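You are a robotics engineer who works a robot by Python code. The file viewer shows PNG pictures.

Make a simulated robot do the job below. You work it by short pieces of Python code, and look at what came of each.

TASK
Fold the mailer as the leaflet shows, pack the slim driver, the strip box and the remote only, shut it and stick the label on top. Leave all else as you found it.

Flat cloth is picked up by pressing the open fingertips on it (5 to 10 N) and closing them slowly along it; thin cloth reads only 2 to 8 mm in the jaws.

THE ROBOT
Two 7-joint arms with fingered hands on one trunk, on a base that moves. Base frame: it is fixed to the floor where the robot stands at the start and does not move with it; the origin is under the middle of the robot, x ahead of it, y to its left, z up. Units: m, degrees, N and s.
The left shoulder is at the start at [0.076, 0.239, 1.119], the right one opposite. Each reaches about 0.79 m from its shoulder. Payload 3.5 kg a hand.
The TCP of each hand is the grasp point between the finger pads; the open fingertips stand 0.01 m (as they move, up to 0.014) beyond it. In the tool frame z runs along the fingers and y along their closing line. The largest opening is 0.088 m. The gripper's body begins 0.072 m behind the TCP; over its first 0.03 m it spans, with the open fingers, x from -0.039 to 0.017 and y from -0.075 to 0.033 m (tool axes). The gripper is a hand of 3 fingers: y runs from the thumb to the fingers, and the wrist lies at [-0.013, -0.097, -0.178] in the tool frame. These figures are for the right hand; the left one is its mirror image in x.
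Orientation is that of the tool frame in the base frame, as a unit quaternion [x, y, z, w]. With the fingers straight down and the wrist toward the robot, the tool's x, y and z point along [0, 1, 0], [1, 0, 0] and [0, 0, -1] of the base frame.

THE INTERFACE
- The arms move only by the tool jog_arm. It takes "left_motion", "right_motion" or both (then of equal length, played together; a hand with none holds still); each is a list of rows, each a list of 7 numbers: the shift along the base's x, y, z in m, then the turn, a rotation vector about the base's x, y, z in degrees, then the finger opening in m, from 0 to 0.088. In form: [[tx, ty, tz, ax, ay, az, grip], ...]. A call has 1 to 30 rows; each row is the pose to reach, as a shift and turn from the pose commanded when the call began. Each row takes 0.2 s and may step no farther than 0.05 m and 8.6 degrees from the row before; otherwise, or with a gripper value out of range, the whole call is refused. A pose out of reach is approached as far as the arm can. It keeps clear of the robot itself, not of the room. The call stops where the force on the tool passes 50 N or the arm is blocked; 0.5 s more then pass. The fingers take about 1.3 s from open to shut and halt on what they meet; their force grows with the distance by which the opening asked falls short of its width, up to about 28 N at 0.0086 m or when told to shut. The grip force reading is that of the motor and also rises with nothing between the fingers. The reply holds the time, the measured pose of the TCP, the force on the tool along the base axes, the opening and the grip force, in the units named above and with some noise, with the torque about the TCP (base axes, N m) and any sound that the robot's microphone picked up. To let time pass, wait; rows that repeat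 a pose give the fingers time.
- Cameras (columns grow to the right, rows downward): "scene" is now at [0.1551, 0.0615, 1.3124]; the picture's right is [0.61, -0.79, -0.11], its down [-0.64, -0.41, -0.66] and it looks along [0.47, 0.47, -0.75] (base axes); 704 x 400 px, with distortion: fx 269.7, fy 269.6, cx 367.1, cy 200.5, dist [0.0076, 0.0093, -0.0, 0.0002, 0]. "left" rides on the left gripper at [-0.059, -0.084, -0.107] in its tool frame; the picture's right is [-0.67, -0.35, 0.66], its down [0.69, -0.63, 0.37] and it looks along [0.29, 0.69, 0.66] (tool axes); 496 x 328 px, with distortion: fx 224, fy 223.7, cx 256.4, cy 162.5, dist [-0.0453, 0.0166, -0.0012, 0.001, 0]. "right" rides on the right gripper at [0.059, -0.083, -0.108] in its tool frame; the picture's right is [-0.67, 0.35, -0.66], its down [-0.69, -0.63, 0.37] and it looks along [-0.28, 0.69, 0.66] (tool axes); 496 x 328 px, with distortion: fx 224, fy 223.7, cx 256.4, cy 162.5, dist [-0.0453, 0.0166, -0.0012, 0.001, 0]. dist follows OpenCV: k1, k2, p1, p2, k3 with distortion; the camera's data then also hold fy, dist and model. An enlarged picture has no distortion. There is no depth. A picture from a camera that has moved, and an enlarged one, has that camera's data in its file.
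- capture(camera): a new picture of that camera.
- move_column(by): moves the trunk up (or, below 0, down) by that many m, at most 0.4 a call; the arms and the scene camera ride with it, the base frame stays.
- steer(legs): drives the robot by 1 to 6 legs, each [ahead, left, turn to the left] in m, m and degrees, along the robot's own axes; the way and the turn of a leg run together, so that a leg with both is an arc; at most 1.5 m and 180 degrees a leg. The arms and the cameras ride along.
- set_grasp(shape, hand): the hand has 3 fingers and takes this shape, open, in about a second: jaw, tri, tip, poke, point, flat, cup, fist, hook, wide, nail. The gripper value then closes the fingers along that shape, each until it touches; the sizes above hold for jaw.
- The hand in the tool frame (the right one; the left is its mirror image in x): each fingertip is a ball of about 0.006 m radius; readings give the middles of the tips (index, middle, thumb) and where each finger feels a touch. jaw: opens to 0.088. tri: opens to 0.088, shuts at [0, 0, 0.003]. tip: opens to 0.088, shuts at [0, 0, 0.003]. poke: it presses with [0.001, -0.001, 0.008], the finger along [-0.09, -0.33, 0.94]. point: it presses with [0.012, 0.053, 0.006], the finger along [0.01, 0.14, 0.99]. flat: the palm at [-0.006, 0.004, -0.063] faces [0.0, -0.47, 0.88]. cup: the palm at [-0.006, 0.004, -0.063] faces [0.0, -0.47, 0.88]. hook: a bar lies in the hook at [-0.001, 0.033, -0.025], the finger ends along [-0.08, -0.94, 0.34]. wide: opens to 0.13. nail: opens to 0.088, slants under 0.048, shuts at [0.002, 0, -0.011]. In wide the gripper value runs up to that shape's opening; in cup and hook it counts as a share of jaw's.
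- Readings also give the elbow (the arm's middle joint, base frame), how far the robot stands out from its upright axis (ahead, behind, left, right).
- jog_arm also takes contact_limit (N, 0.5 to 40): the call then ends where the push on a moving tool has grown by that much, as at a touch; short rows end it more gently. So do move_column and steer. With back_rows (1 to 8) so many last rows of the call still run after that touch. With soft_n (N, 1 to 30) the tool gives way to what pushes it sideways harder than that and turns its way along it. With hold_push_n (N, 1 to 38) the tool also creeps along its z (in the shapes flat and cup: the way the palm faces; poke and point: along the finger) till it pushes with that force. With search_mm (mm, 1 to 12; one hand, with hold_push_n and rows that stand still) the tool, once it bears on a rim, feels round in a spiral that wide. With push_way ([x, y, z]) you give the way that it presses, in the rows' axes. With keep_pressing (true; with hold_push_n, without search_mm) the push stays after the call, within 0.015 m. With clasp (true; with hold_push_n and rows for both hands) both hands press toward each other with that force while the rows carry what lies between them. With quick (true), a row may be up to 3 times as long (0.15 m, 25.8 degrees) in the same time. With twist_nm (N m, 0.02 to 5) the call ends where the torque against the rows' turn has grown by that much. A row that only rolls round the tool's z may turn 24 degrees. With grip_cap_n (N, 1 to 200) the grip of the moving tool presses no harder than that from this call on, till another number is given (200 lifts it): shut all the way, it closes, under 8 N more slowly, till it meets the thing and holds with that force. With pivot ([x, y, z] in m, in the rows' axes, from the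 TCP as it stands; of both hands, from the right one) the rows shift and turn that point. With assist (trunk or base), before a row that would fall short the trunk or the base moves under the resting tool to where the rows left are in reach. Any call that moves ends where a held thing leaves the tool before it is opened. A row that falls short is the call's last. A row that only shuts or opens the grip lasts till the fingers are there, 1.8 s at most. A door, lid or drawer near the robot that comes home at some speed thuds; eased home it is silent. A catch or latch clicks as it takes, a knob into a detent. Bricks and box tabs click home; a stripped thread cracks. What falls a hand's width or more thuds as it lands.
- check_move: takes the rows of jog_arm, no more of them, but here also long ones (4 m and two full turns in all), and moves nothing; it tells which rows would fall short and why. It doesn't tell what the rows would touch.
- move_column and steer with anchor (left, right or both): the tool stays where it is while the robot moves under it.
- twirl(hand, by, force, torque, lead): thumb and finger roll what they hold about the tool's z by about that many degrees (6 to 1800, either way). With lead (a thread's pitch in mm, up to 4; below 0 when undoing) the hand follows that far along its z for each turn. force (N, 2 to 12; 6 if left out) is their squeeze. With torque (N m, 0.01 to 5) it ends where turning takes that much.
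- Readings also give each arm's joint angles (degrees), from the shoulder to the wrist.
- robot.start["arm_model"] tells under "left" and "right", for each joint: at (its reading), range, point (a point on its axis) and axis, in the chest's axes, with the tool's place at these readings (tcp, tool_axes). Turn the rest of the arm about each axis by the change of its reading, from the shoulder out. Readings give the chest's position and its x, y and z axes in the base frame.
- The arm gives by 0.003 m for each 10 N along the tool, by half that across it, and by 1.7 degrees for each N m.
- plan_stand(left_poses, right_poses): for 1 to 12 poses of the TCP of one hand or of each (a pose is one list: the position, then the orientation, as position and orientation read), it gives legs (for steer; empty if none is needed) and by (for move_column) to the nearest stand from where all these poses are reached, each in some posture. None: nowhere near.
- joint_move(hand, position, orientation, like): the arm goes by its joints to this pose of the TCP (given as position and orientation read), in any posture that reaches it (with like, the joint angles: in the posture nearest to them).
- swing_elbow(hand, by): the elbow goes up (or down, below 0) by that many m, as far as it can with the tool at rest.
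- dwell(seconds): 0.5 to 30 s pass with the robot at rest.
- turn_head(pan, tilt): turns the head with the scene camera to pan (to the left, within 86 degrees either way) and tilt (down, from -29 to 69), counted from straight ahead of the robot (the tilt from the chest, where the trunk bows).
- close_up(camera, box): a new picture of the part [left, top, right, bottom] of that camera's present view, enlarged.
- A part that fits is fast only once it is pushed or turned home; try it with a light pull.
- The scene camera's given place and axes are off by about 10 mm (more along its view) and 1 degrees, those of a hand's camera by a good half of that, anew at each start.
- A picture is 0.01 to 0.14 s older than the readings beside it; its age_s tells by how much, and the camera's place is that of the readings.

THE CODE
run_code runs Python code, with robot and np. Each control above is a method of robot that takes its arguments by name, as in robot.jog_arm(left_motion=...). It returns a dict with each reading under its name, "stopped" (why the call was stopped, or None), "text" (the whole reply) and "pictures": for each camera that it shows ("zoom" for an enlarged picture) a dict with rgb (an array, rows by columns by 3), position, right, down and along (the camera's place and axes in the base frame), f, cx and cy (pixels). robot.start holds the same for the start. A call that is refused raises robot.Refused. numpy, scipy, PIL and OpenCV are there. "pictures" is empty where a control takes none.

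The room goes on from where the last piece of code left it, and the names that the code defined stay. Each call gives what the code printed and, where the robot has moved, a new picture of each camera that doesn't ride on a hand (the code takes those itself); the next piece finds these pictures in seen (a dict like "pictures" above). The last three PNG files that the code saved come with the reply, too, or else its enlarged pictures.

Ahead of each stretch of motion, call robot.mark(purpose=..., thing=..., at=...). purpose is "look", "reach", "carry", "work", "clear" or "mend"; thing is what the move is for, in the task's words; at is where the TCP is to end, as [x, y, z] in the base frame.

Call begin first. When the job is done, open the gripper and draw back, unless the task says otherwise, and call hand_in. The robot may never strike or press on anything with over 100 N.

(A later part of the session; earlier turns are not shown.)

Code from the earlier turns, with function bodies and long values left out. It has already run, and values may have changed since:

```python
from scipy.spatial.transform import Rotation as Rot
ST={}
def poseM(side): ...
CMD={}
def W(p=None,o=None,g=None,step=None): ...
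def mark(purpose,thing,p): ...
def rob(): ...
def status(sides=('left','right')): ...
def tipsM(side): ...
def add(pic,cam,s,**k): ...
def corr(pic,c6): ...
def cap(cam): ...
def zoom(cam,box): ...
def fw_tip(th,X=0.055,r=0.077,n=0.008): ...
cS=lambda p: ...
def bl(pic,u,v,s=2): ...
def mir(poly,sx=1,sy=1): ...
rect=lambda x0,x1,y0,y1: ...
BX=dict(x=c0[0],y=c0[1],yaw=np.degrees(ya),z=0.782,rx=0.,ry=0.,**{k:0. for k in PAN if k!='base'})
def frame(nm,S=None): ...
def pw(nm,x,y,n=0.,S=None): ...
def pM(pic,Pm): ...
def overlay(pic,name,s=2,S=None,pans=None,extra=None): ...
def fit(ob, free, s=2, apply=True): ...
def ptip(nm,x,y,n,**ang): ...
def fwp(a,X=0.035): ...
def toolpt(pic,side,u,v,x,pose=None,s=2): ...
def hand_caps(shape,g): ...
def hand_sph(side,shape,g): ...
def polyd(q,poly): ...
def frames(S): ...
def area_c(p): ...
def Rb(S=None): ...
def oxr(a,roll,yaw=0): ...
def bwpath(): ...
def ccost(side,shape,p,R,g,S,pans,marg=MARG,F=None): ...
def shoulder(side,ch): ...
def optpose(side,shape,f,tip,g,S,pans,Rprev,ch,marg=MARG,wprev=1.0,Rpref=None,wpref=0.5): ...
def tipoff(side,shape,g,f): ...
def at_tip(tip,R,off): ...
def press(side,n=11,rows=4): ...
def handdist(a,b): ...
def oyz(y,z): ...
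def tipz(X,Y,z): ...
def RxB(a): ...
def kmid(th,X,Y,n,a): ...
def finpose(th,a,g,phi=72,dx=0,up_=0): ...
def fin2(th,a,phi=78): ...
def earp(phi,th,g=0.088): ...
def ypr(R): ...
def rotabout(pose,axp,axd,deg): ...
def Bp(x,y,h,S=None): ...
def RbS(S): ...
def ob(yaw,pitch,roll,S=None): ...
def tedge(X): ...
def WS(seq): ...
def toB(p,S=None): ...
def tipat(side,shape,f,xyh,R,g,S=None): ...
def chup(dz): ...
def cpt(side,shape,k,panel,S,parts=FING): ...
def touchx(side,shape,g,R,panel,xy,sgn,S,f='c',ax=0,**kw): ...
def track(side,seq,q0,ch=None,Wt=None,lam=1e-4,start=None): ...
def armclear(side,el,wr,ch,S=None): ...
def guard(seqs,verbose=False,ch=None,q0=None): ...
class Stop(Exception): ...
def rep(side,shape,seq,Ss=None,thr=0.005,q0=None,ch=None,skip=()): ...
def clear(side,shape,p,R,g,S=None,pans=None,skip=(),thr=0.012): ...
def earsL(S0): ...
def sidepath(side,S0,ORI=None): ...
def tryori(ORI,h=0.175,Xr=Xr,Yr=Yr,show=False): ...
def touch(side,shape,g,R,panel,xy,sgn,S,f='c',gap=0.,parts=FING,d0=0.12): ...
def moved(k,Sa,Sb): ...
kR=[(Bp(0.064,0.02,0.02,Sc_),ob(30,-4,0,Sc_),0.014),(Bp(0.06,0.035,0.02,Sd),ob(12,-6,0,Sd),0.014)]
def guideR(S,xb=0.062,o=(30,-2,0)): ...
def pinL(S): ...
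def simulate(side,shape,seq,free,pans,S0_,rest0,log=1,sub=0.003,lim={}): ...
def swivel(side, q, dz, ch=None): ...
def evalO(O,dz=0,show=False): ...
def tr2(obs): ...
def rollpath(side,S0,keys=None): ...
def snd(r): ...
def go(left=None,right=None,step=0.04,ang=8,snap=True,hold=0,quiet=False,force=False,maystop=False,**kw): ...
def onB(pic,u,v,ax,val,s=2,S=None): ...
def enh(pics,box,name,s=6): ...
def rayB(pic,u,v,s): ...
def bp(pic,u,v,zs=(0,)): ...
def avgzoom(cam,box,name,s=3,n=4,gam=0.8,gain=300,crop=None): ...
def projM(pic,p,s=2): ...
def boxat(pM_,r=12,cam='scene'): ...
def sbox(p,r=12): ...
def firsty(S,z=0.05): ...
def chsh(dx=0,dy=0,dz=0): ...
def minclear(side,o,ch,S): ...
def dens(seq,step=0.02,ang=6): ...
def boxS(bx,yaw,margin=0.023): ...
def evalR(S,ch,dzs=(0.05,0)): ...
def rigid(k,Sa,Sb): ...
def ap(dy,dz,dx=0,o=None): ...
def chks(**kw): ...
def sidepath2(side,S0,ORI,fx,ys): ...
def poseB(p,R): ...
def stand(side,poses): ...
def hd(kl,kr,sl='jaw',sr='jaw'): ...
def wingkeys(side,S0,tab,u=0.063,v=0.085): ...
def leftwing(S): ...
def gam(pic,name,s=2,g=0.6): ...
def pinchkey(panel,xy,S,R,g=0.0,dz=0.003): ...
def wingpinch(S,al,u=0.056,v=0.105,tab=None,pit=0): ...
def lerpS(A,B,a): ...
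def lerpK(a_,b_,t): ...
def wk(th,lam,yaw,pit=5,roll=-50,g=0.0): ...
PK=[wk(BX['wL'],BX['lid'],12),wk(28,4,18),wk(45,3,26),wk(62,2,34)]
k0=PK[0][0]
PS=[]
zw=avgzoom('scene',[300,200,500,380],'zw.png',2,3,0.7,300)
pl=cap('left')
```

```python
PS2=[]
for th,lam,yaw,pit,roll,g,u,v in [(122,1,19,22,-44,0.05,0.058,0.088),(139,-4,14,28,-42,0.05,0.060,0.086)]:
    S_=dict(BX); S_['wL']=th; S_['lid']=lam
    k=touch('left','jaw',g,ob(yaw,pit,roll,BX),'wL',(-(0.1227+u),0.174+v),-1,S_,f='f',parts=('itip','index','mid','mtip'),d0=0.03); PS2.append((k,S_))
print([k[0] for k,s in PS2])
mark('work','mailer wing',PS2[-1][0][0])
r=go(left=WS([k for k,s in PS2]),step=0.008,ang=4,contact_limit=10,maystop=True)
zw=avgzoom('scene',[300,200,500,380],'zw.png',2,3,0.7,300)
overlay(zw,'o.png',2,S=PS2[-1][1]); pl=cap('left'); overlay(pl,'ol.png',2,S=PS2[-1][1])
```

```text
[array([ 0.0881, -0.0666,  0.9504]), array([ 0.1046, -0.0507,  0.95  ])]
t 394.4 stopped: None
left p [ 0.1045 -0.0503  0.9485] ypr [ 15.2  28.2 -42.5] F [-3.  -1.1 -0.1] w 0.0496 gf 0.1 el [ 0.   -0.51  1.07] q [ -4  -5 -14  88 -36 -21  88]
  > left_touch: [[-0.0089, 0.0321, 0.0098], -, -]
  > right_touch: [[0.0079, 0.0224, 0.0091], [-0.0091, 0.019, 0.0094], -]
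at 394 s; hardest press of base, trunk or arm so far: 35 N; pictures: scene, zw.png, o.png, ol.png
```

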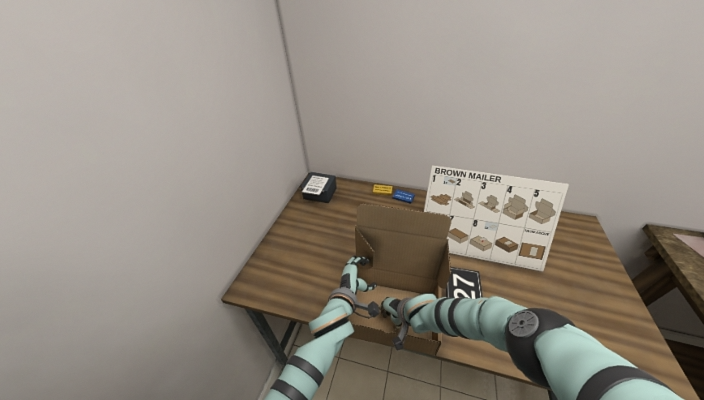

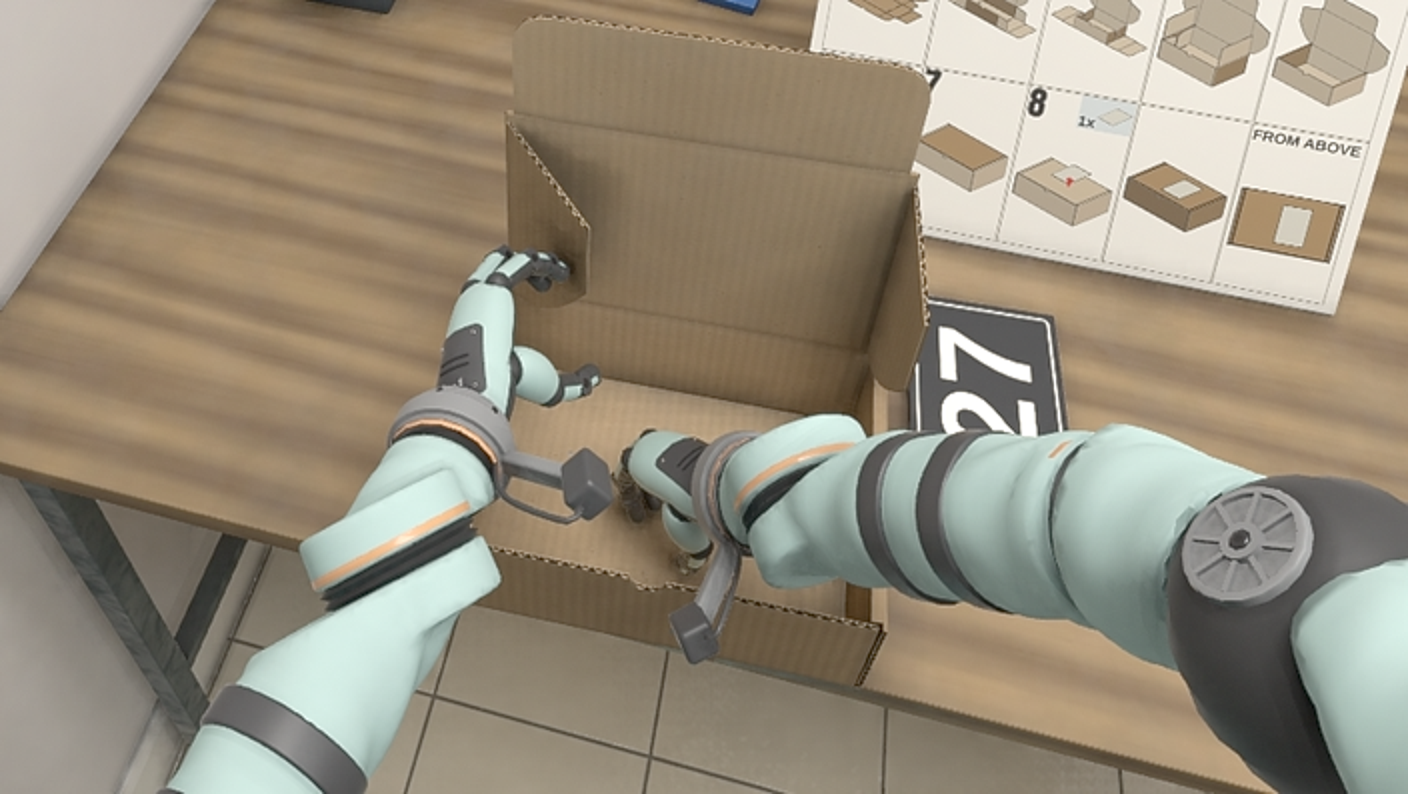

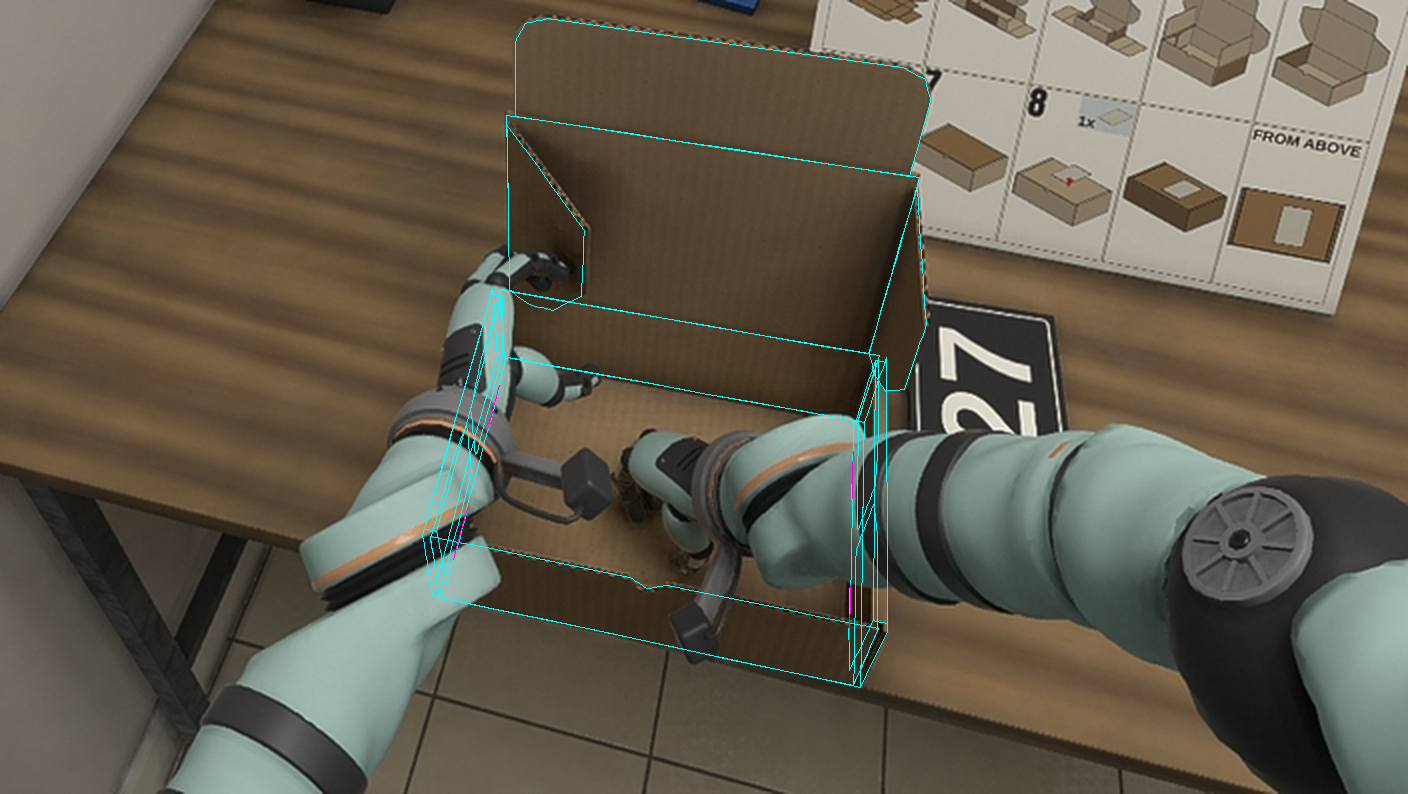

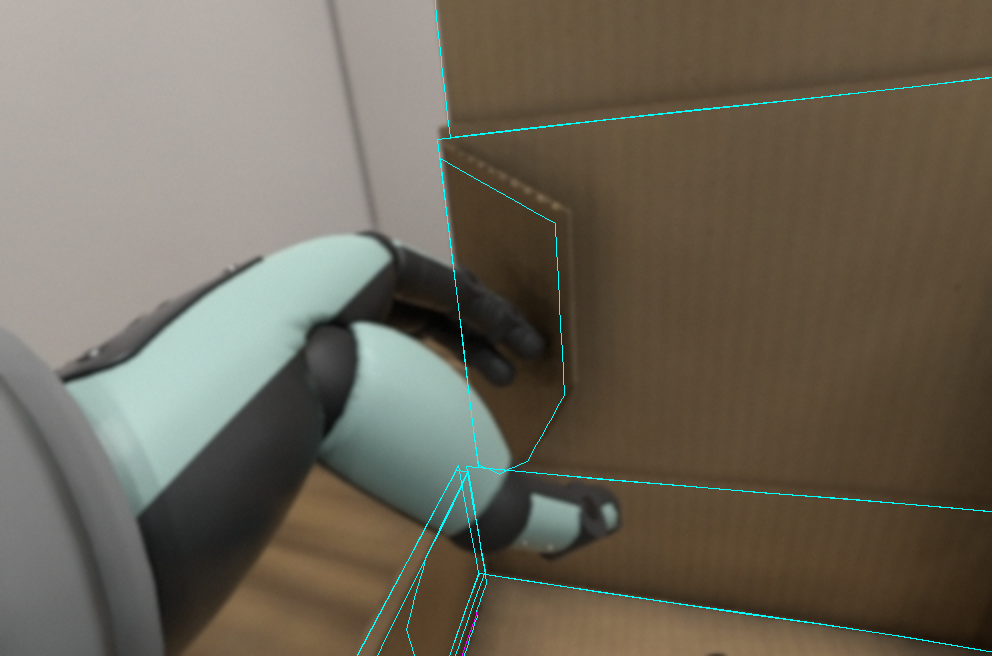

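```python
Pn,Rn,Nn=hand_sph('left','jaw',0.0)
for n in ('itip','index','mid','mtip','ttip','thumb','palm'):
    print(n,[(tuple((p*1000).round().astype(int)),round(r*1000)) for p,r in zip(Pn[Nn==n],Rn[Nn==n])][:8])
ST_=dict(BX); ST_.update(wL=90,lid=4,tuck=0)
def tk(th,lam,pit,g=0.0,x=-0.045,d=0.046,S=None):
    S_=dict(S or ST_); S_['tuck']=th; S_['lid']=lam
    return pinchkey('tuck',(x,0.343+d),S_,ob(0,pit,0,BX),g),S_
for lead in (-35,-25,-15,15,25,35):
    k,s=tk(0,4,4+lead); print(lead,clear('left','jaw',*k,s,pans=['tuck'],thr=0.004))
```

```text
itip [((np.int64(-5), np.int64(6), np.int64(3)), 6), ((np.int64(-5), np.int64(8), np.int64(1)), 6), ((np.int64(-5), np.int64(10), np.int64(-2)), 6), ((np.int64(-5), np.int64(13), np.int64(-4)), 6), ((np.int64(-5), np.int64(15), np.int64(-7)), 6), ((np.int64(-5), np.int64(18), np.int64(-9)), 6)]
index [((np.int64(-5), np.int64(18), np.int64(-9)), 7), ((np.int64(-5), np.int64(20), np.int64(-12)), 7), ((np.int64(-5), np.int64(22), np.int64(-15)), 7), ((np.int64(-5), np.int64(25), np.int64(-18)), 7), ((np.int64(-5), np.int64(27), np.int64(-20)), 7), ((np.int64(-5), np.int64(30), np.int64(-23)), 7), ((np.int64(-5), np.int64(32), np.int64(-26)), 7), ((np.int64(-5), np.int64(32), np.int64(-26)), 7)]
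mid [((np.int64(14), np.int64(30), np.int64(-66)), 7), ((np.int64(14), np.int64(30), np.int64(-62)), 7), ((np.int64(13), np.int64(30), np.int64(-58)), 7), ((np.int64(13), np.int64(31), np.int64(-54)), 7), ((np.int64(13), np.int64(31), np.int64(-50)), 7), ((np.int64(12), np.int64(31), np.int64(-46)), 7), ((np.int64(12), np.int64(31), np.int64(-42)), 7), ((np.int64(12), np.int64(31), np.int64(-38)), 7)]
mtip [((np.int64(10), np.int64(18), np.int64(-9)), 6), ((np.int64(10), np.int64(15), np.int64(-7)), 6), ((np.int64(10), np.int64(13), np.int64(-4)), 6), ((np.int64(9), np.int64(10), np.int64(-2)), 6), ((np.int64(9), np.int64(8), np.int64(1)), 6), ((np.int64(9), np.int64(6), np.int64(3)), 6)]
ttip [((np.int64(0), np.int64(-6), np.int64(3)), 6), ((np.int64(0), np.int64(-8), np.int64(0)), 6), ((np.int64(0), np.int64(-10), np.int64(-3)), 6), ((np.int64(0), np.int64(-12), np.int64(-6)), 6), ((np.int64(0), np.int64(-13), np.int64(-10)), 6), ((np.int64(0), np.int64(-15), np.int64(-13)), 6), ((np.int64(0), np.int64(-16), np.int64(-16)), 6)]
thumb [((np.int64(0), np.int64(-16), np.int64(-16)), 7), ((np.int64(0), np.int64(-18), np.int64(-20)), 7), ((np.int64(0), np.int64(-20), np.int64(-23)), 7), ((np.int64(0), np.int64(-22), np.int64(-27)), 7), ((np.int64(0), np.int64(-24), np.int64(-30)), 7), ((np.int64(0), np.int64(-25), np.int64(-34)), 7), ((np.int64(0), np.int64(-27), np.int64(-37)), 7), ((np.int64(0), np.int64(-29), np.int64(-41)), 7)]
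palm [((np.int64(-4), np.int64(24), np.int64(-70)), 13), ((np.int64(-4), np.int64(18), np.int64(-74)), 13), ((np.int64(-3), np.int64(11), np.int64(-77)), 13), ((np.int64(-3), np.int64(5), np.int64(-80)), 13), ((np.int64(-2), np.int64(-2), np.int64(-84)), 13), ((np.int64(-2), np.int64(-8), np.int64(-88)), 13), ((np.int64(-2), np.int64(-14), np.int64(-91)), 13), ((np.int64(-1), np.int64(-21), np.int64(-94)), 13)]
-35 {('itip', 'tuck'): -3.2, ('thumb', 'tuck'): -7.3, ('mtip', 'tuck'): -3.2, ('ttip', 'tuck'): -5.2}
-25 {('itip', 'tuck'): -2.7, ('thumb', 'tuck'): -1.8, ('mtip', 'tuck'): -2.7, ('ttip', 'tuck'): -1.9}
-15 {('itip', 'tuck'): -2.4, ('thumb', 'tuck'): 2.3, ('mtip', 'tuck'): -2.4, ('ttip', 'tuck'): -1.5}
15 {('itip', 'tuck'): -2.4, ('mtip', 'tuck'): -2.4, ('ttip', 'tuck'): -1.5}
25 {('mid', 'tuck'): 2.5, ('itip', 'tuck'): -2.7, ('mtip', 'tuck'): -2.7, ('ttip', 'tuck'): -1.9, ('index', 'tuck'): 2.5}
35 {('mid', 'tuck'): -0.8, ('itip', 'tuck'): -3.2, ('mtip', 'tuck'): -3.2, ('ttip', 'tuck'): -2.5, ('index', 'tuck'): -0.8}
at 394 s; hardest press of base, trunk or arm so far: 35 N; pictures: none, as the robot has not moved
```

```python
kc=CMD['left']
Sw=dict(BX); Sw.update(wL=92,lid=6)
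k0,_=tk(0,5,28,0.05)
A=[(kc[0]+np.array([-0.03,-0.022,0.004]),ob(14,28,-40,BX),0.05),(kc[0]+np.array([-0.062,-0.042,0.03]),ob(12,28,-34,BX),0.05),(np.array([0.065,-0.095,1.07]),ob(6,28,-17,BX),0.05),(k0[0]+np.array([-0.005,-0.045,0.045]),k0[1],0.05),(k0[0]+np.array([0,-0.008,0.04]),k0[1],0.05),k0]
D=dens([kc]+A,0.03,8)
rep('left','jaw',D,[PS2[-1][1]]+[Sw]*len(D),thr=0.008)
TK=[tk(*a) for a in [(0,5,28),(14,1,44),(30,-5,55),(50,-11,62),(70,-16,66),(90,-20,69),(111,-23,72)]]
q=track('left',D,ST['left_joint angles'])[-1][0]
rep('left','jaw',[k for k,s in TK],[s for k,s in TK],thr=0.003,q0=q)
print([hd(k,kR)[0].round(3) for k,s in TK]); print(chks(left=WS(A+[k for k,s in TK])))
```

```text
0 [ 0.105 -0.051  0.95 ] g0.050 [ -3  -5 -14  88 -36 -21  88]  el [ 0.   -0.51  1.07] itip/wL:0.0 
1 [ 0.09  -0.062  0.952] g0.050 [ -5  -2 -16  92 -33 -23  88]  el [-0.01 -0.52  1.07] mid/wL:-8.3 mtip/wL:-2.9 index/wL:-8.6 palm/wL:4.2 
2 [ 0.075 -0.073  0.954] g0.050 [ -7   1 -17  95 -30 -25  87]  el [-0.03 -0.53  1.07] mid/wL:2.3 itip/wL:-7.0 mtip/wL:-7.5 index/wL:-7.6 
3 [ 0.059 -0.083  0.967] g0.050 [ -8   6 -19 101 -24 -30  85]  el [-0.06 -0.54  1.07] itip/wL:-3.0 mtip/wL:8.0 index/wL:5.8 
4 [ 0.043 -0.093  0.98 ] g0.050 [ -9  11 -20 106 -18 -35  83]  el [-0.08 -0.55  1.07]  
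5 [ 0.048 -0.093  1.003] g0.050 [ -7  13 -22 111 -14 -43  80]  el [-0.09 -0.54  1.07]  
6 [ 0.054 -0.094  1.025] g0.050 [ -6  14 -24 115 -10 -52  77]  el [-0.09 -0.53  1.07]  
7 [ 0.059 -0.094  1.048] g0.050 [ -3  14 -25 119  -6 -60  74]  el [-0.09 -0.52  1.07]  
8 [ 0.065 -0.095  1.07 ] g0.050 [ -1  14 -25 123  -2 -68  70]  el [-0.09 -0.5   1.08]  
9 [ 0.079 -0.083  1.085] g0.050 [  4  12 -26 122   0 -74  68]  el [-0.08 -0.48  1.08]  
10 [ 0.094 -0.071  1.1  ] g0.050 [  8  10 -27 121   1 -79  65]  el [-0.07 -0.45  1.08]  
11 [ 0.108 -0.06   1.115] g0.050 [ 13   7 -28 119   2 -84  63]  el [-0.05 -0.43  1.08]  
12 [ 0.123 -0.048  1.13 ] g0.050 [ 17   5 -28 116   3 -88  60]  el [-0.04 -0.41  1.09]  
13 [ 0.125 -0.029  1.128] g0.050 [ 20   5 -28 112   3 -86  60]  el [-0.04 -0.39  1.1 ]  
14 [ 0.128 -0.011  1.125] g0.050 [ 23   6 -27 108   3 -84  61]  el [-0.04 -0.38  1.1 ]  
15 [ 0.128 -0.007  1.105] g0.050 [ 22   7 -28 105   1 -80  62]  el [-0.04 -0.38  1.1 ]  
16 [ 0.128 -0.003  1.085] g0.050 [ 22   7 -29 102  -2 -76  63]  el [-0.05 -0.38  1.1 ]  
0 [ 0.128 -0.003  1.085] g0.000 [ 22   7 -29 102  -2 -76  63]  el [-0.05 -0.38  1.1 ] itip/tuck:-2.6 mtip/tuck:-2.6 ttip/tuck:-1.8 
1 [0.128 0.    1.084] g0.000 [ 18  11 -36  99 -28 -59  77]  el [-0.07 -0.41  1.09] mid/tuck:1.2 itip/tuck:-2.9 mtip/tuck:-2.9 ttip/tuck:-2.1 index/tuck:1.2 
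2 [0.127 0.01  1.08 ] g0.000 [ 17  11 -38  92 -52 -51  94]  el [-0.07 -0.41  1.09] mid/tuck:0.9 itip/tuck:-2.9 mtip/tuck:-2.9 ttip/tuck:-2.2 index/tuck:0.9 
3 [0.127 0.018 1.071] g0.000 [ 18  11 -39  84 -69 -51 112]  el [-0.06 -0.4   1.09] itip/tuck:-2.6 mtip/tuck:-2.6 ttip/tuck:-1.8 
4 [0.127 0.024 1.059] g0.000 [ 20  10 -41  77 -79 -54 125]  el [-0.06 -0.4   1.1 ] itip/tuck:-2.3 mtip/tuck:-2.3 ttip/tuck:-1.4 
5 [0.127 0.029 1.044] g0.000 [ 22   9 -42  69 -85 -58 136]  el [-0.05 -0.39  1.1 ] itip/tuck:-2.2 mtip/tuck:-2.2 ttip/tuck:-1.3 
6 [0.127 0.034 1.026] g0.000 [ 24   7 -44  58 -91 -64 148]  el [-0.04 -0.38  1.1 ] itip/tuck:-2.4 thumb/tuck:1.9 mtip/tuck:-2.4 ttip/tuck:-1.6 
[np.float64(0.094), np.float64(0.056), np.float64(0.027), np.float64(0.006), np.float64(-0.007), np.float64(-0.014), np.float64(-0.014)]
every row is in reach
at 394 s; hardest press of base, trunk or arm so far: 35 N; pictures: scene
```

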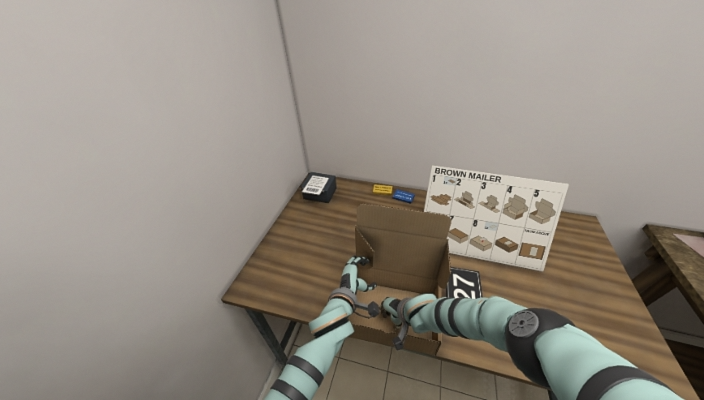

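```python
def tk(th,lam,pit,g=0.0,x=-0.058,d=0.045,sl=-18,S=None):
    S_=dict(S or ST_); S_['tuck']=th; S_['lid']=lam
    return pinchkey('tuck',(x,0.343+d),S_,ob(0,pit,0,BX)@Rot.from_euler('y',sl,degrees=True).as_matrix(),g),S_
TT=[(0,5,28),(14,1,44),(30,-6,53),(50,-13,58),(70,-19,62),(90,-23,65),(111,-26,68)]
for x,sl in ((-0.058,-18),(-0.065,-22),(-0.07,-15)):
    TK=[tk(*a,x=x,sl=sl) for a in TT]
    print(x,sl,[hd(k,kR) for k,s in TK[-2:]],[{k_:v for k_,v in clear('left','jaw',*k,s,pans=['wL','lid'],thr=0.02).items()} for k,s in TK[-2:]])
```

```text
-0.058 -18 [(np.float64(0.037), 'cam', 'wrist'), (np.float64(0.033), 'cam', 'wrist')] [{}, {}]
-0.065 -22 [(np.float64(0.052), 'cam', 'wrist'), (np.float64(0.049), 'cam', 'wrist')] [{}, {}]
-0.07 -15 [(np.float64(0.042), 'cam', 'wrist'), (np.float64(0.039), 'cam', 'wrist')] [{}, {}]
at 394 s; hardest press of base, trunk or arm so far: 35 N; pictures: none, as the robot has not moved
```

```python
XS,SL=-0.06,-20
k0,_=tk(0,4,28,0.05,x=XS,sl=SL)
A=[(kc[0]+np.array([-0.03,-0.022,0.004]),ob(14,28,-40,BX),0.05),(kc[0]+np.array([-0.062,-0.042,0.03]),ob(10,28,-35,BX),0.05),(np.array([0.06,-0.092,1.07]),ob(0,28,-25,BX),0.05),(k0[0]+np.array([-0.016,-0.045,0.046]),k0[1],0.05),(k0[0]+np.array([-0.012,-0.008,0.041]),k0[1],0.05)]
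D=dens([kc]+A+[k0],0.03,8)
rep('left','jaw',D[4:],[Sw]*len(D),thr=0.012)
mark('reach','mailer tuck',k0[0])
r=go(left=[W(*A[0],0.018)]+WS(A[1:]),step=0.035,ang=7)
zw=avgzoom('scene',[300,180,500,360],'zw.png',2,3,0.7,300)
overlay(zw,'o.png',2,S=Sw); pl=cap('left'); overlay(pl,'ol.png',2,S=Sw)
```

```text
0 [ 0.043 -0.093  0.98 ] g0.050 [ -8  14 -21 106 -16 -34  84]  el [-0.09 -0.54  1.08] itip/wL:11.6 
1 [ 0.047 -0.093  1.003] g0.050 [ -6  17 -23 110 -10 -40  82]  el [-0.11 -0.53  1.08] itip/wL:11.6 
2 [ 0.051 -0.092  1.025] g0.050 [ -4  20 -24 115  -4 -46  80]  el [-0.13 -0.52  1.08]  
3 [ 0.056 -0.092  1.048] g0.050 [ -2  23 -25 119   2 -52  78]  el [-0.14 -0.51  1.09]  
4 [ 0.06  -0.092  1.07 ] g0.050 [  1  25 -25 122   7 -58  76]  el [-0.15 -0.49  1.09]  
5 [ 0.072 -0.076  1.09 ] g0.050 [  6  26 -26 122  12 -62  74]  el [-0.15 -0.46  1.1 ]  
6 [ 0.084 -0.06   1.11 ] g0.050 [ 12  27 -27 121  17 -65  72]  el [-0.15 -0.43  1.11]  
7 [ 0.096 -0.044  1.13 ] g0.050 [ 18  27 -28 119  22 -67  70]  el [-0.15 -0.4   1.12]  
8 [ 0.098 -0.026  1.128] g0.050 [ 20  27 -28 115  22 -65  69]  el [-0.15 -0.39  1.12]  
9 [ 0.1   -0.007  1.125] g0.050 [ 23  26 -28 111  22 -63  68]  el [-0.14 -0.38  1.13]  
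10 [ 0.106 -0.003  1.105] g0.050 [ 22  25 -29 107  18 -59  68]  el [-0.14 -0.38  1.12]  
11 [0.112 0.001 1.084] g0.050 [ 22  23 -31 104  14 -55  68]  el [-0.13 -0.38  1.12]  
t 397.7 stopped: None
left p [ 0.1012 -0.0081  1.1218] ypr [ -8.4  29.7 -18. ] F [-0.5 -0.4  0. ] w 0.0496 gf 0.1 el [-0.15 -0.38  1.13] q [ 23  27 -29 111  21 -63  70]
  > right_touch: [[0.0077, 0.0218, 0.0091], [-0.0086, 0.0192, 0.0102], -]
  resync left [ 0.0016 -0.0006 -0.0034]
at 398 s; hardest press of base, trunk or arm so far: 35 N; pictures: scene, zw.png, o.png, ol.png
```

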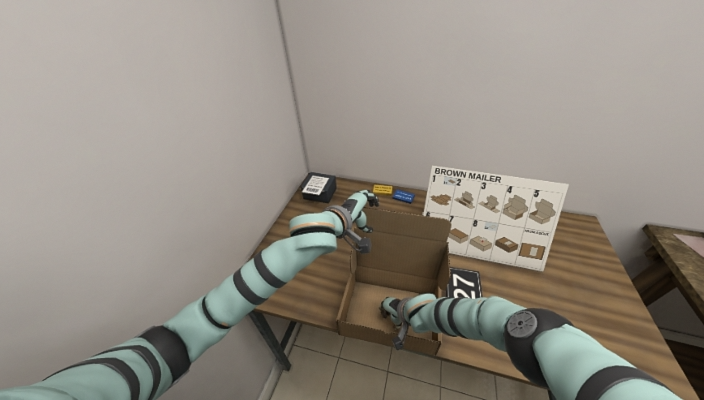

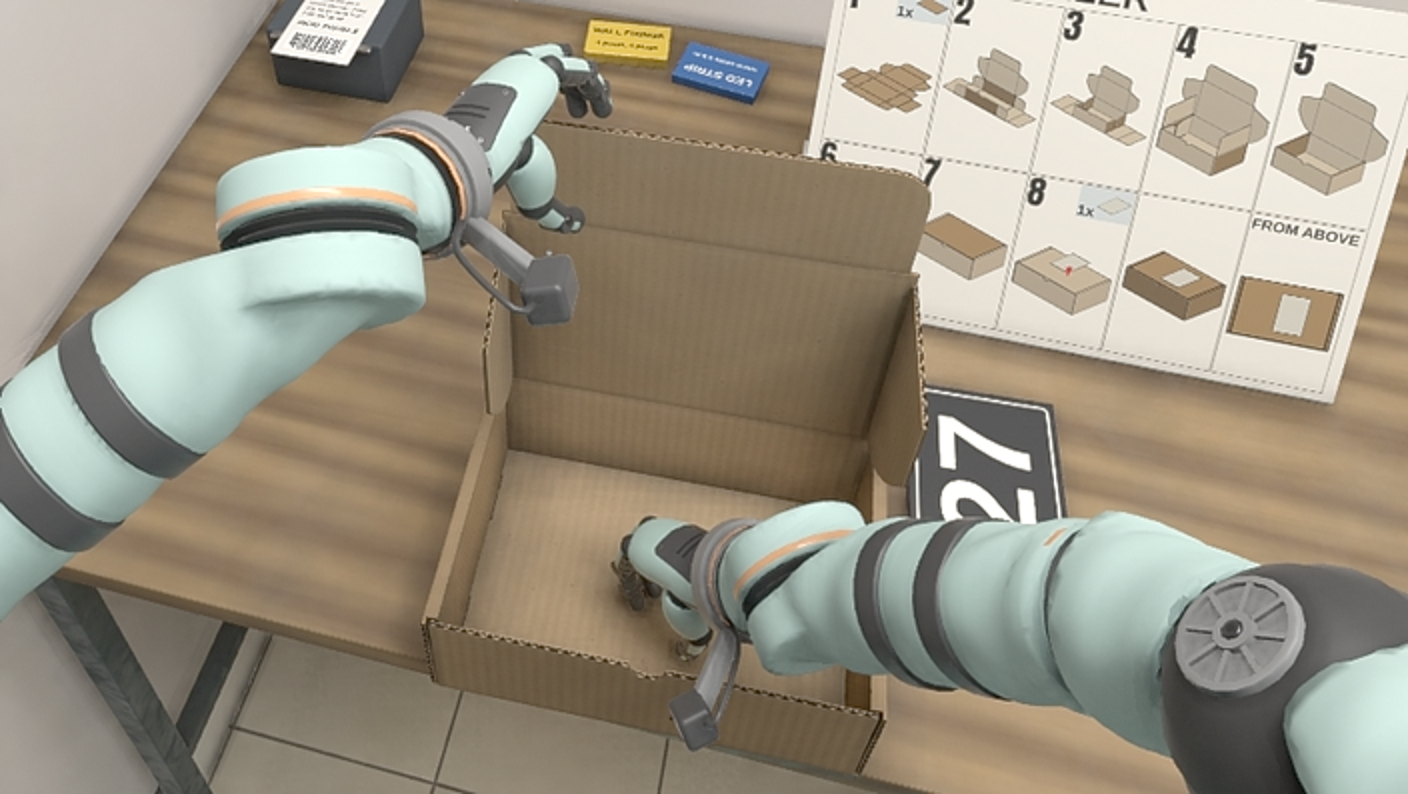

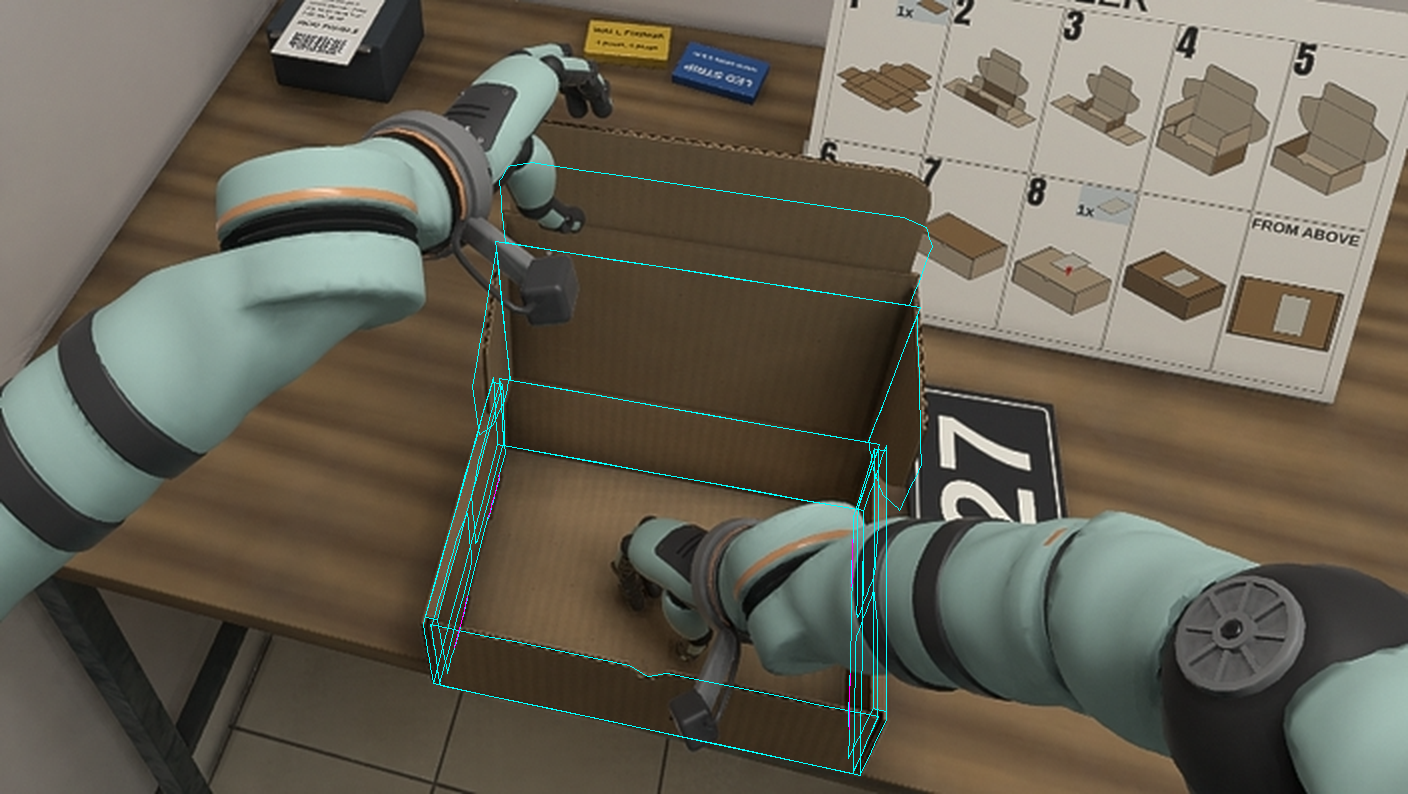

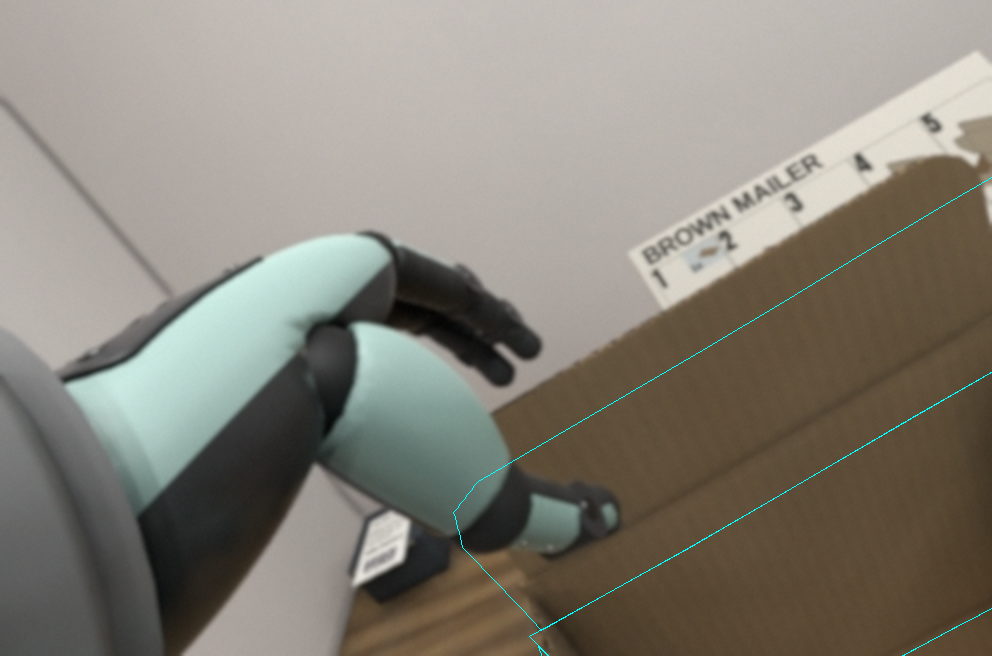

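```python
BX.update(Sw)
fit([(zw,'tuck',(0.117,0.343),(912,272)),(zw,'lid',(-0.1227,0.343),(503,212)),(zw,'wL',(-0.2,0.309),(486,346)),(zw,'wL',(-0.2,0.248),(490,410)),(zw,'wR',(0.2,0.309),(927,427))],['lid','wL','wR'])
ST_=dict(BX); l0=BX['lid']
k0,_=tk(0,l0,24,0.04,x=XS,sl=SL)
kA=(k0[0]+np.array([-0.01,-0.006,0.036]),k0[1],0.05)
TT=[(0,l0,24),(14,l0-3,40),(30,-9,50),(50,-15,57),(70,-20,62),(90,-23,65),(111,-26,68)]
TK=[tk(*a,x=XS,sl=SL) for a in TT]
rep('left','jaw',[kA,k0]+[k for k,s in TK],[ST_,ST_]+[s for k,s in TK],thr=0.004)
mark('reach','mailer tuck',k0[0])
r=go(left=WS([kA,k0]),step=0.02,ang=5,quiet=True)
r=go(left=[W(*TK[0][0])],grip_cap_n=200)
mark('work','mailer tuck',TK[-1][0][0])
r=go(left=WS([k for k,s in TK[1:4]]),step=0.008,ang=4,contact_limit=20,maystop=True)
zw=avgzoom('scene',[300,180,500,360],'zw.png',2,3,0.7,300)
overlay(zw,'o.png',2,S=TK[3][1]); pl=cap('left'); overlay(pl,'ol.png',2,S=TK[3][1])
```

```text
{'lid': -1.9922, 'wL': 94.8785, 'wR': 83.6063} res mm [-1.5  0.5  1.2 -0.5  0.2  1.7 -0.4  0.9  0.1 -2.1]
0 [0.101 0.017 1.121] g0.050 [ 28  27 -29 104  28 -64  69]  el [-0.14 -0.35  1.14]  
1 [0.111 0.023 1.085] g0.040 [ 27  24 -31  99  22 -57  68]  el [-0.13 -0.36  1.13]  
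2 [0.111 0.023 1.085] g0.000 [ 27  24 -31  99  22 -57  68]  el [-0.13 -0.36  1.13] mid/tuck:4.0 itip/tuck:-3.5 mtip/tuck:-1.4 ttip/tuck:-2.0 index/tuck:1.7 
3 [0.111 0.023 1.083] g0.000 [ 19  20 -30  98  -6 -37  69]  el [-0.12 -0.39  1.11] mid/tuck:2.7 itip/tuck:-3.9 mtip/tuck:-1.4 ttip/tuck:-2.2 index/tuck:0.0 
4 [0.111 0.025 1.079] g0.000 [ 14  13 -24  93 -29 -20  69]  el [-0.08 -0.42  1.09] mid/tuck:3.2 itip/tuck:-3.7 mtip/tuck:-1.4 ttip/tuck:-2.1 index/tuck:0.7 
5 [0.111 0.032 1.07 ] g0.000 [ 11   1 -12  85 -51   0  65]  el [-0.03 -0.44  1.08] itip/tuck:-3.2 mtip/tuck:-1.4 ttip/tuck:-1.8 index/tuck:3.1 
6 [0.111 0.038 1.057] g0.000 [ 11 -11   4  78 -63  20  52]  el [ 0.03 -0.44  1.09] itip/tuck:-2.7 mtip/tuck:-1.7 ttip/tuck:-1.4 
7 [0.111 0.039 1.043] g0.000 [ 13 -15  11  71 -62  31  39]  el [ 0.04 -0.43  1.09] itip/tuck:-2.1 mtip/tuck:-2.3 ttip/tuck:-1.3 
8 [0.111 0.043 1.025] g0.000 [ 17 -15  16  62 -59  41  27]  el [ 0.04 -0.41  1.1 ] itip/tuck:-1.9 thumb/tuck:1.9 mtip/tuck:-3.3 ttip/tuck:-1.6 
  resync left [-0.001   0.003   0.0001]
t 399.8 stopped: None
left p [0.1109 0.0215 1.0841] ypr [ -7.2  25.5 -18.4] F [ 0.2 -0.4  0.1] w 0.0174 gf 0.1 el [-0.13 -0.36  1.13] q [ 27  24 -31 100  21 -58  69]
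  > right_touch: [[0.008, 0.0213, 0.0108], [-0.0076, 0.0195, 0.0105], -]
t 402.2 stopped: None
left p [0.1112 0.0278 1.0731] ypr [-16.   59.  -10.9] F [-2.1 -0.3  8.5] w 0.0004 gf 28.2 el [-0.03 -0.44  1.08] q [ 10   2 -13  87 -48  -1  63]
  > left_touch: [[-0.0049, 0.002, 0.0013], [0.0086, -0.0012, 0.003], [-0.0002, -0.0028, 0.002]]
  > right_touch: [[0.0079, 0.0229, 0.0091], [-0.0072, 0.0195, 0.0098], -]
at 402 s; hardest press of base, trunk or arm so far: 35 N; pictures: scene, zw.png, o.png, ol.png
```

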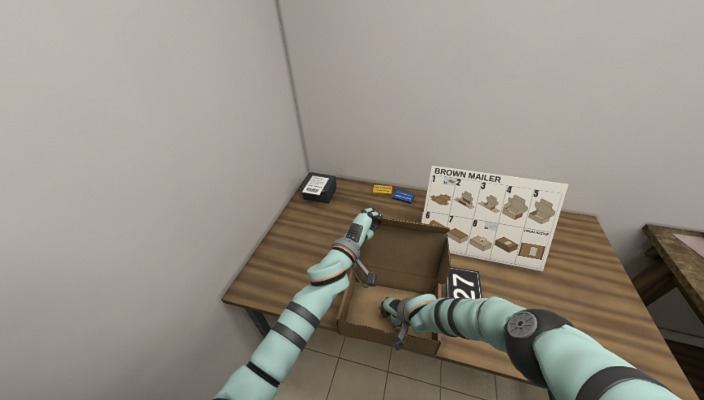

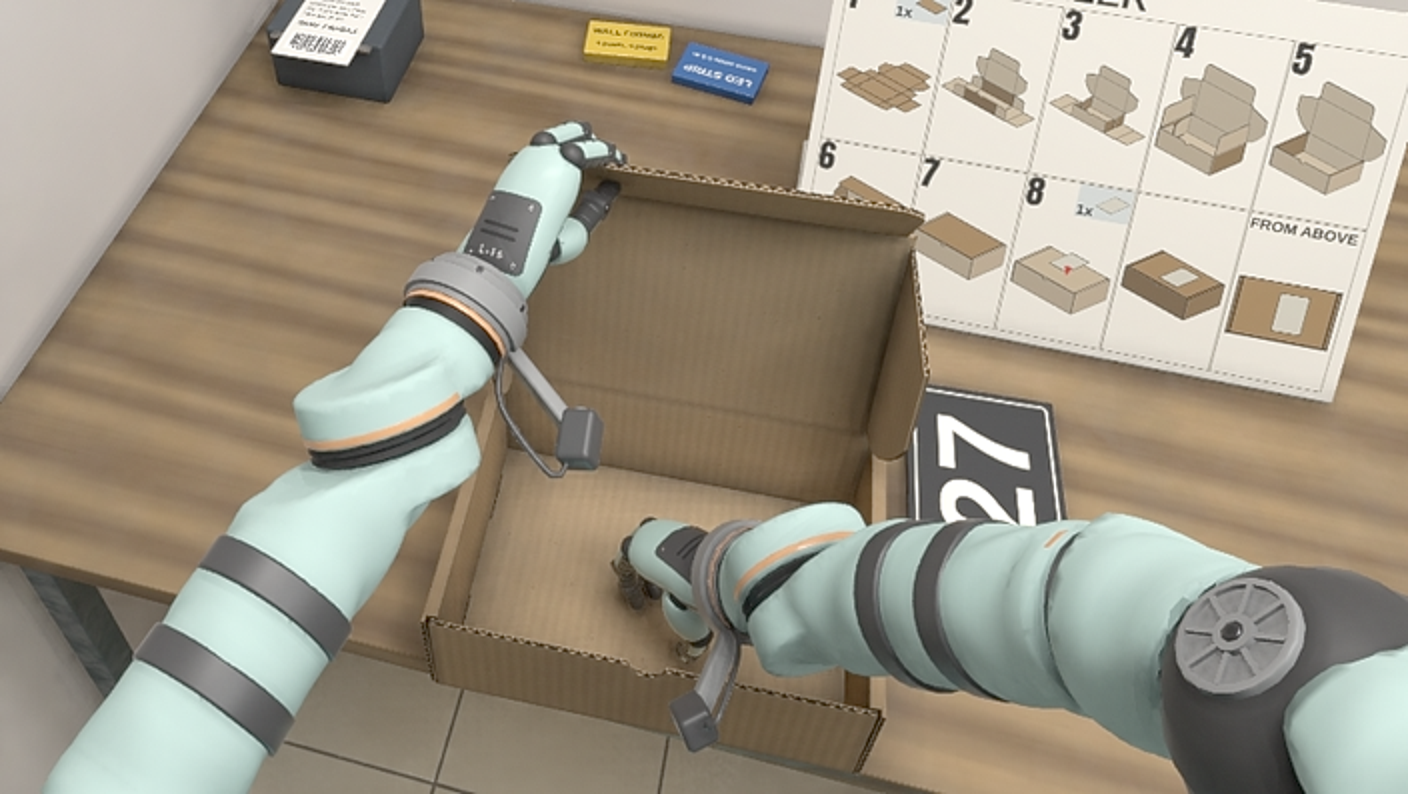

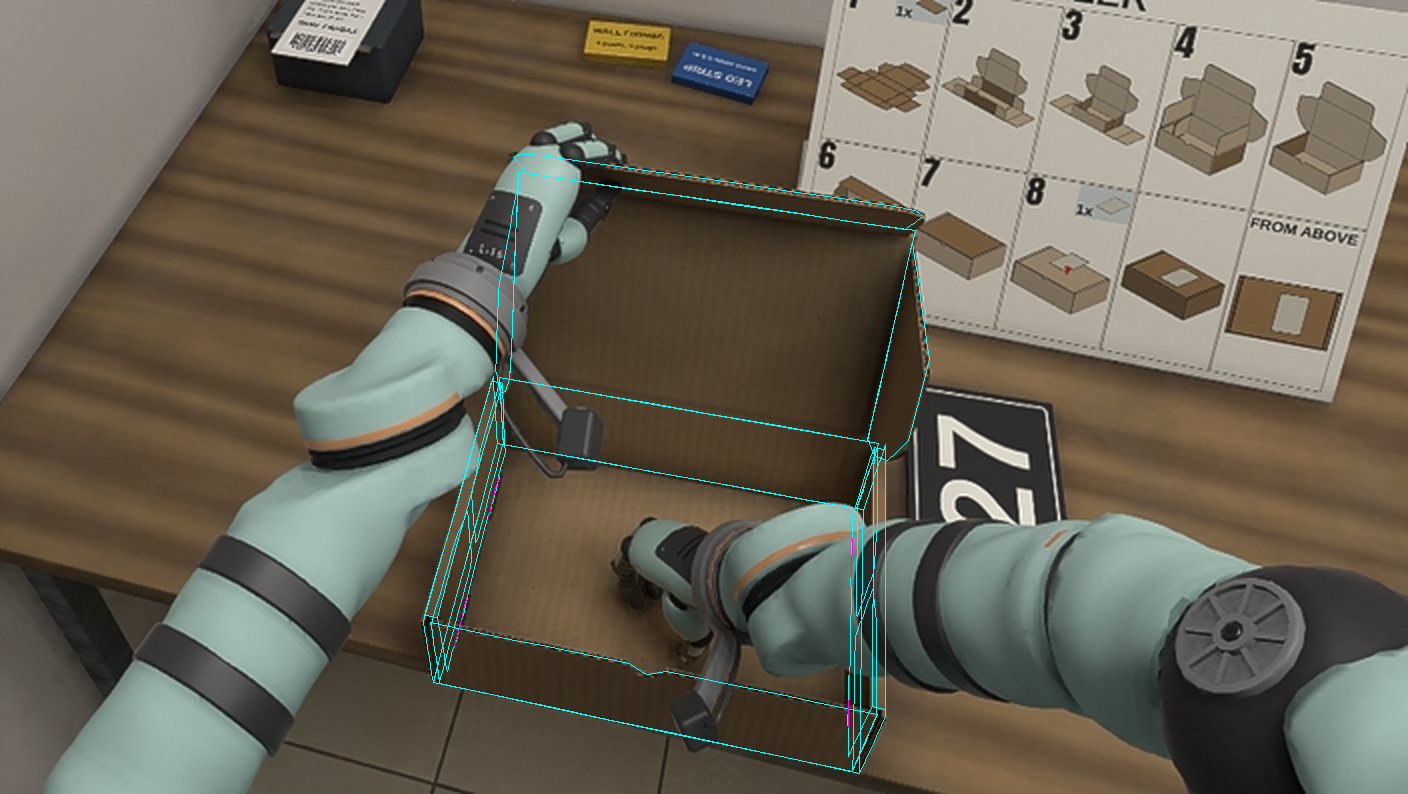

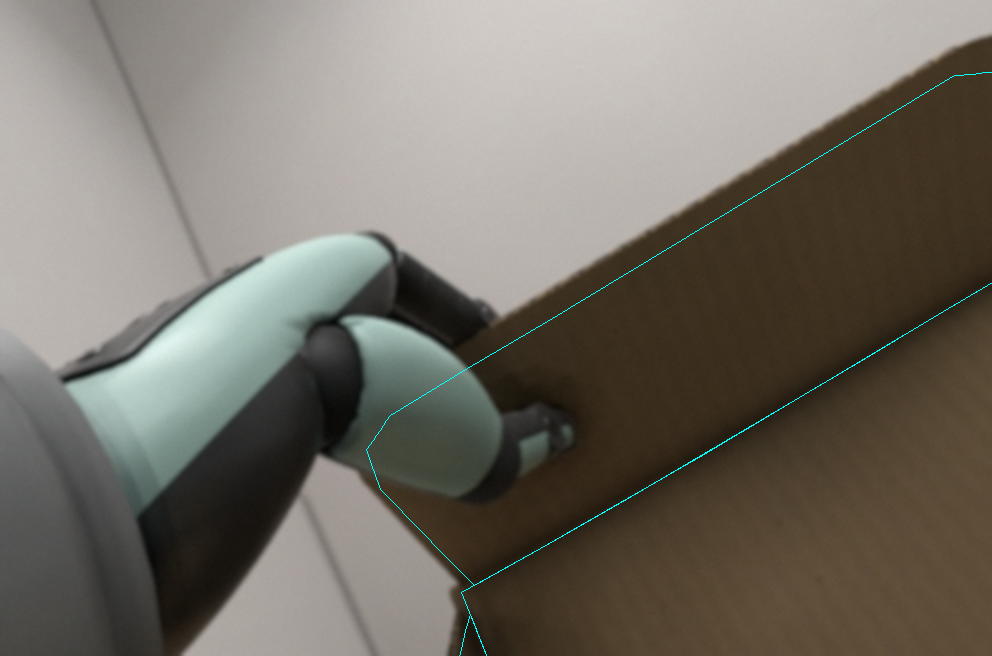

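```python
r=go(left=WS([k for k,s in TK[4:]]),step=0.008,ang=4,contact_limit=15,maystop=True)
zw=avgzoom('scene',[300,180,500,360],'zw.png',2,3,0.7,300)
overlay(zw,'o.png',2,S=TK[-1][1]); pl=cap('left'); overlay(pl,'ol.png',2,S=TK[-1][1])
```

```text
t 405.8 stopped: None
left p [0.111  0.0423 1.0339] ypr [-17.7  70.6  -6.8] F [-0.7  1.9 14.2] w 0.0015 gf 28.2 el [-0.08 -0.39  1.1 ] q [  21   14  -35   64 -120  -42  174]
  > left_touch: [[-0.0051, -0.0001, 0.0022], [0.0127, 0.0037, 0.0077], [-0.0007, -0.0026, 0.0014]]
  > right_touch: [[0.0077, 0.022, 0.0105], -, -]
at 406 s; hardest press of base, trunk or arm so far: 35 N; pictures: scene, zw.png, o.png, ol.png
```

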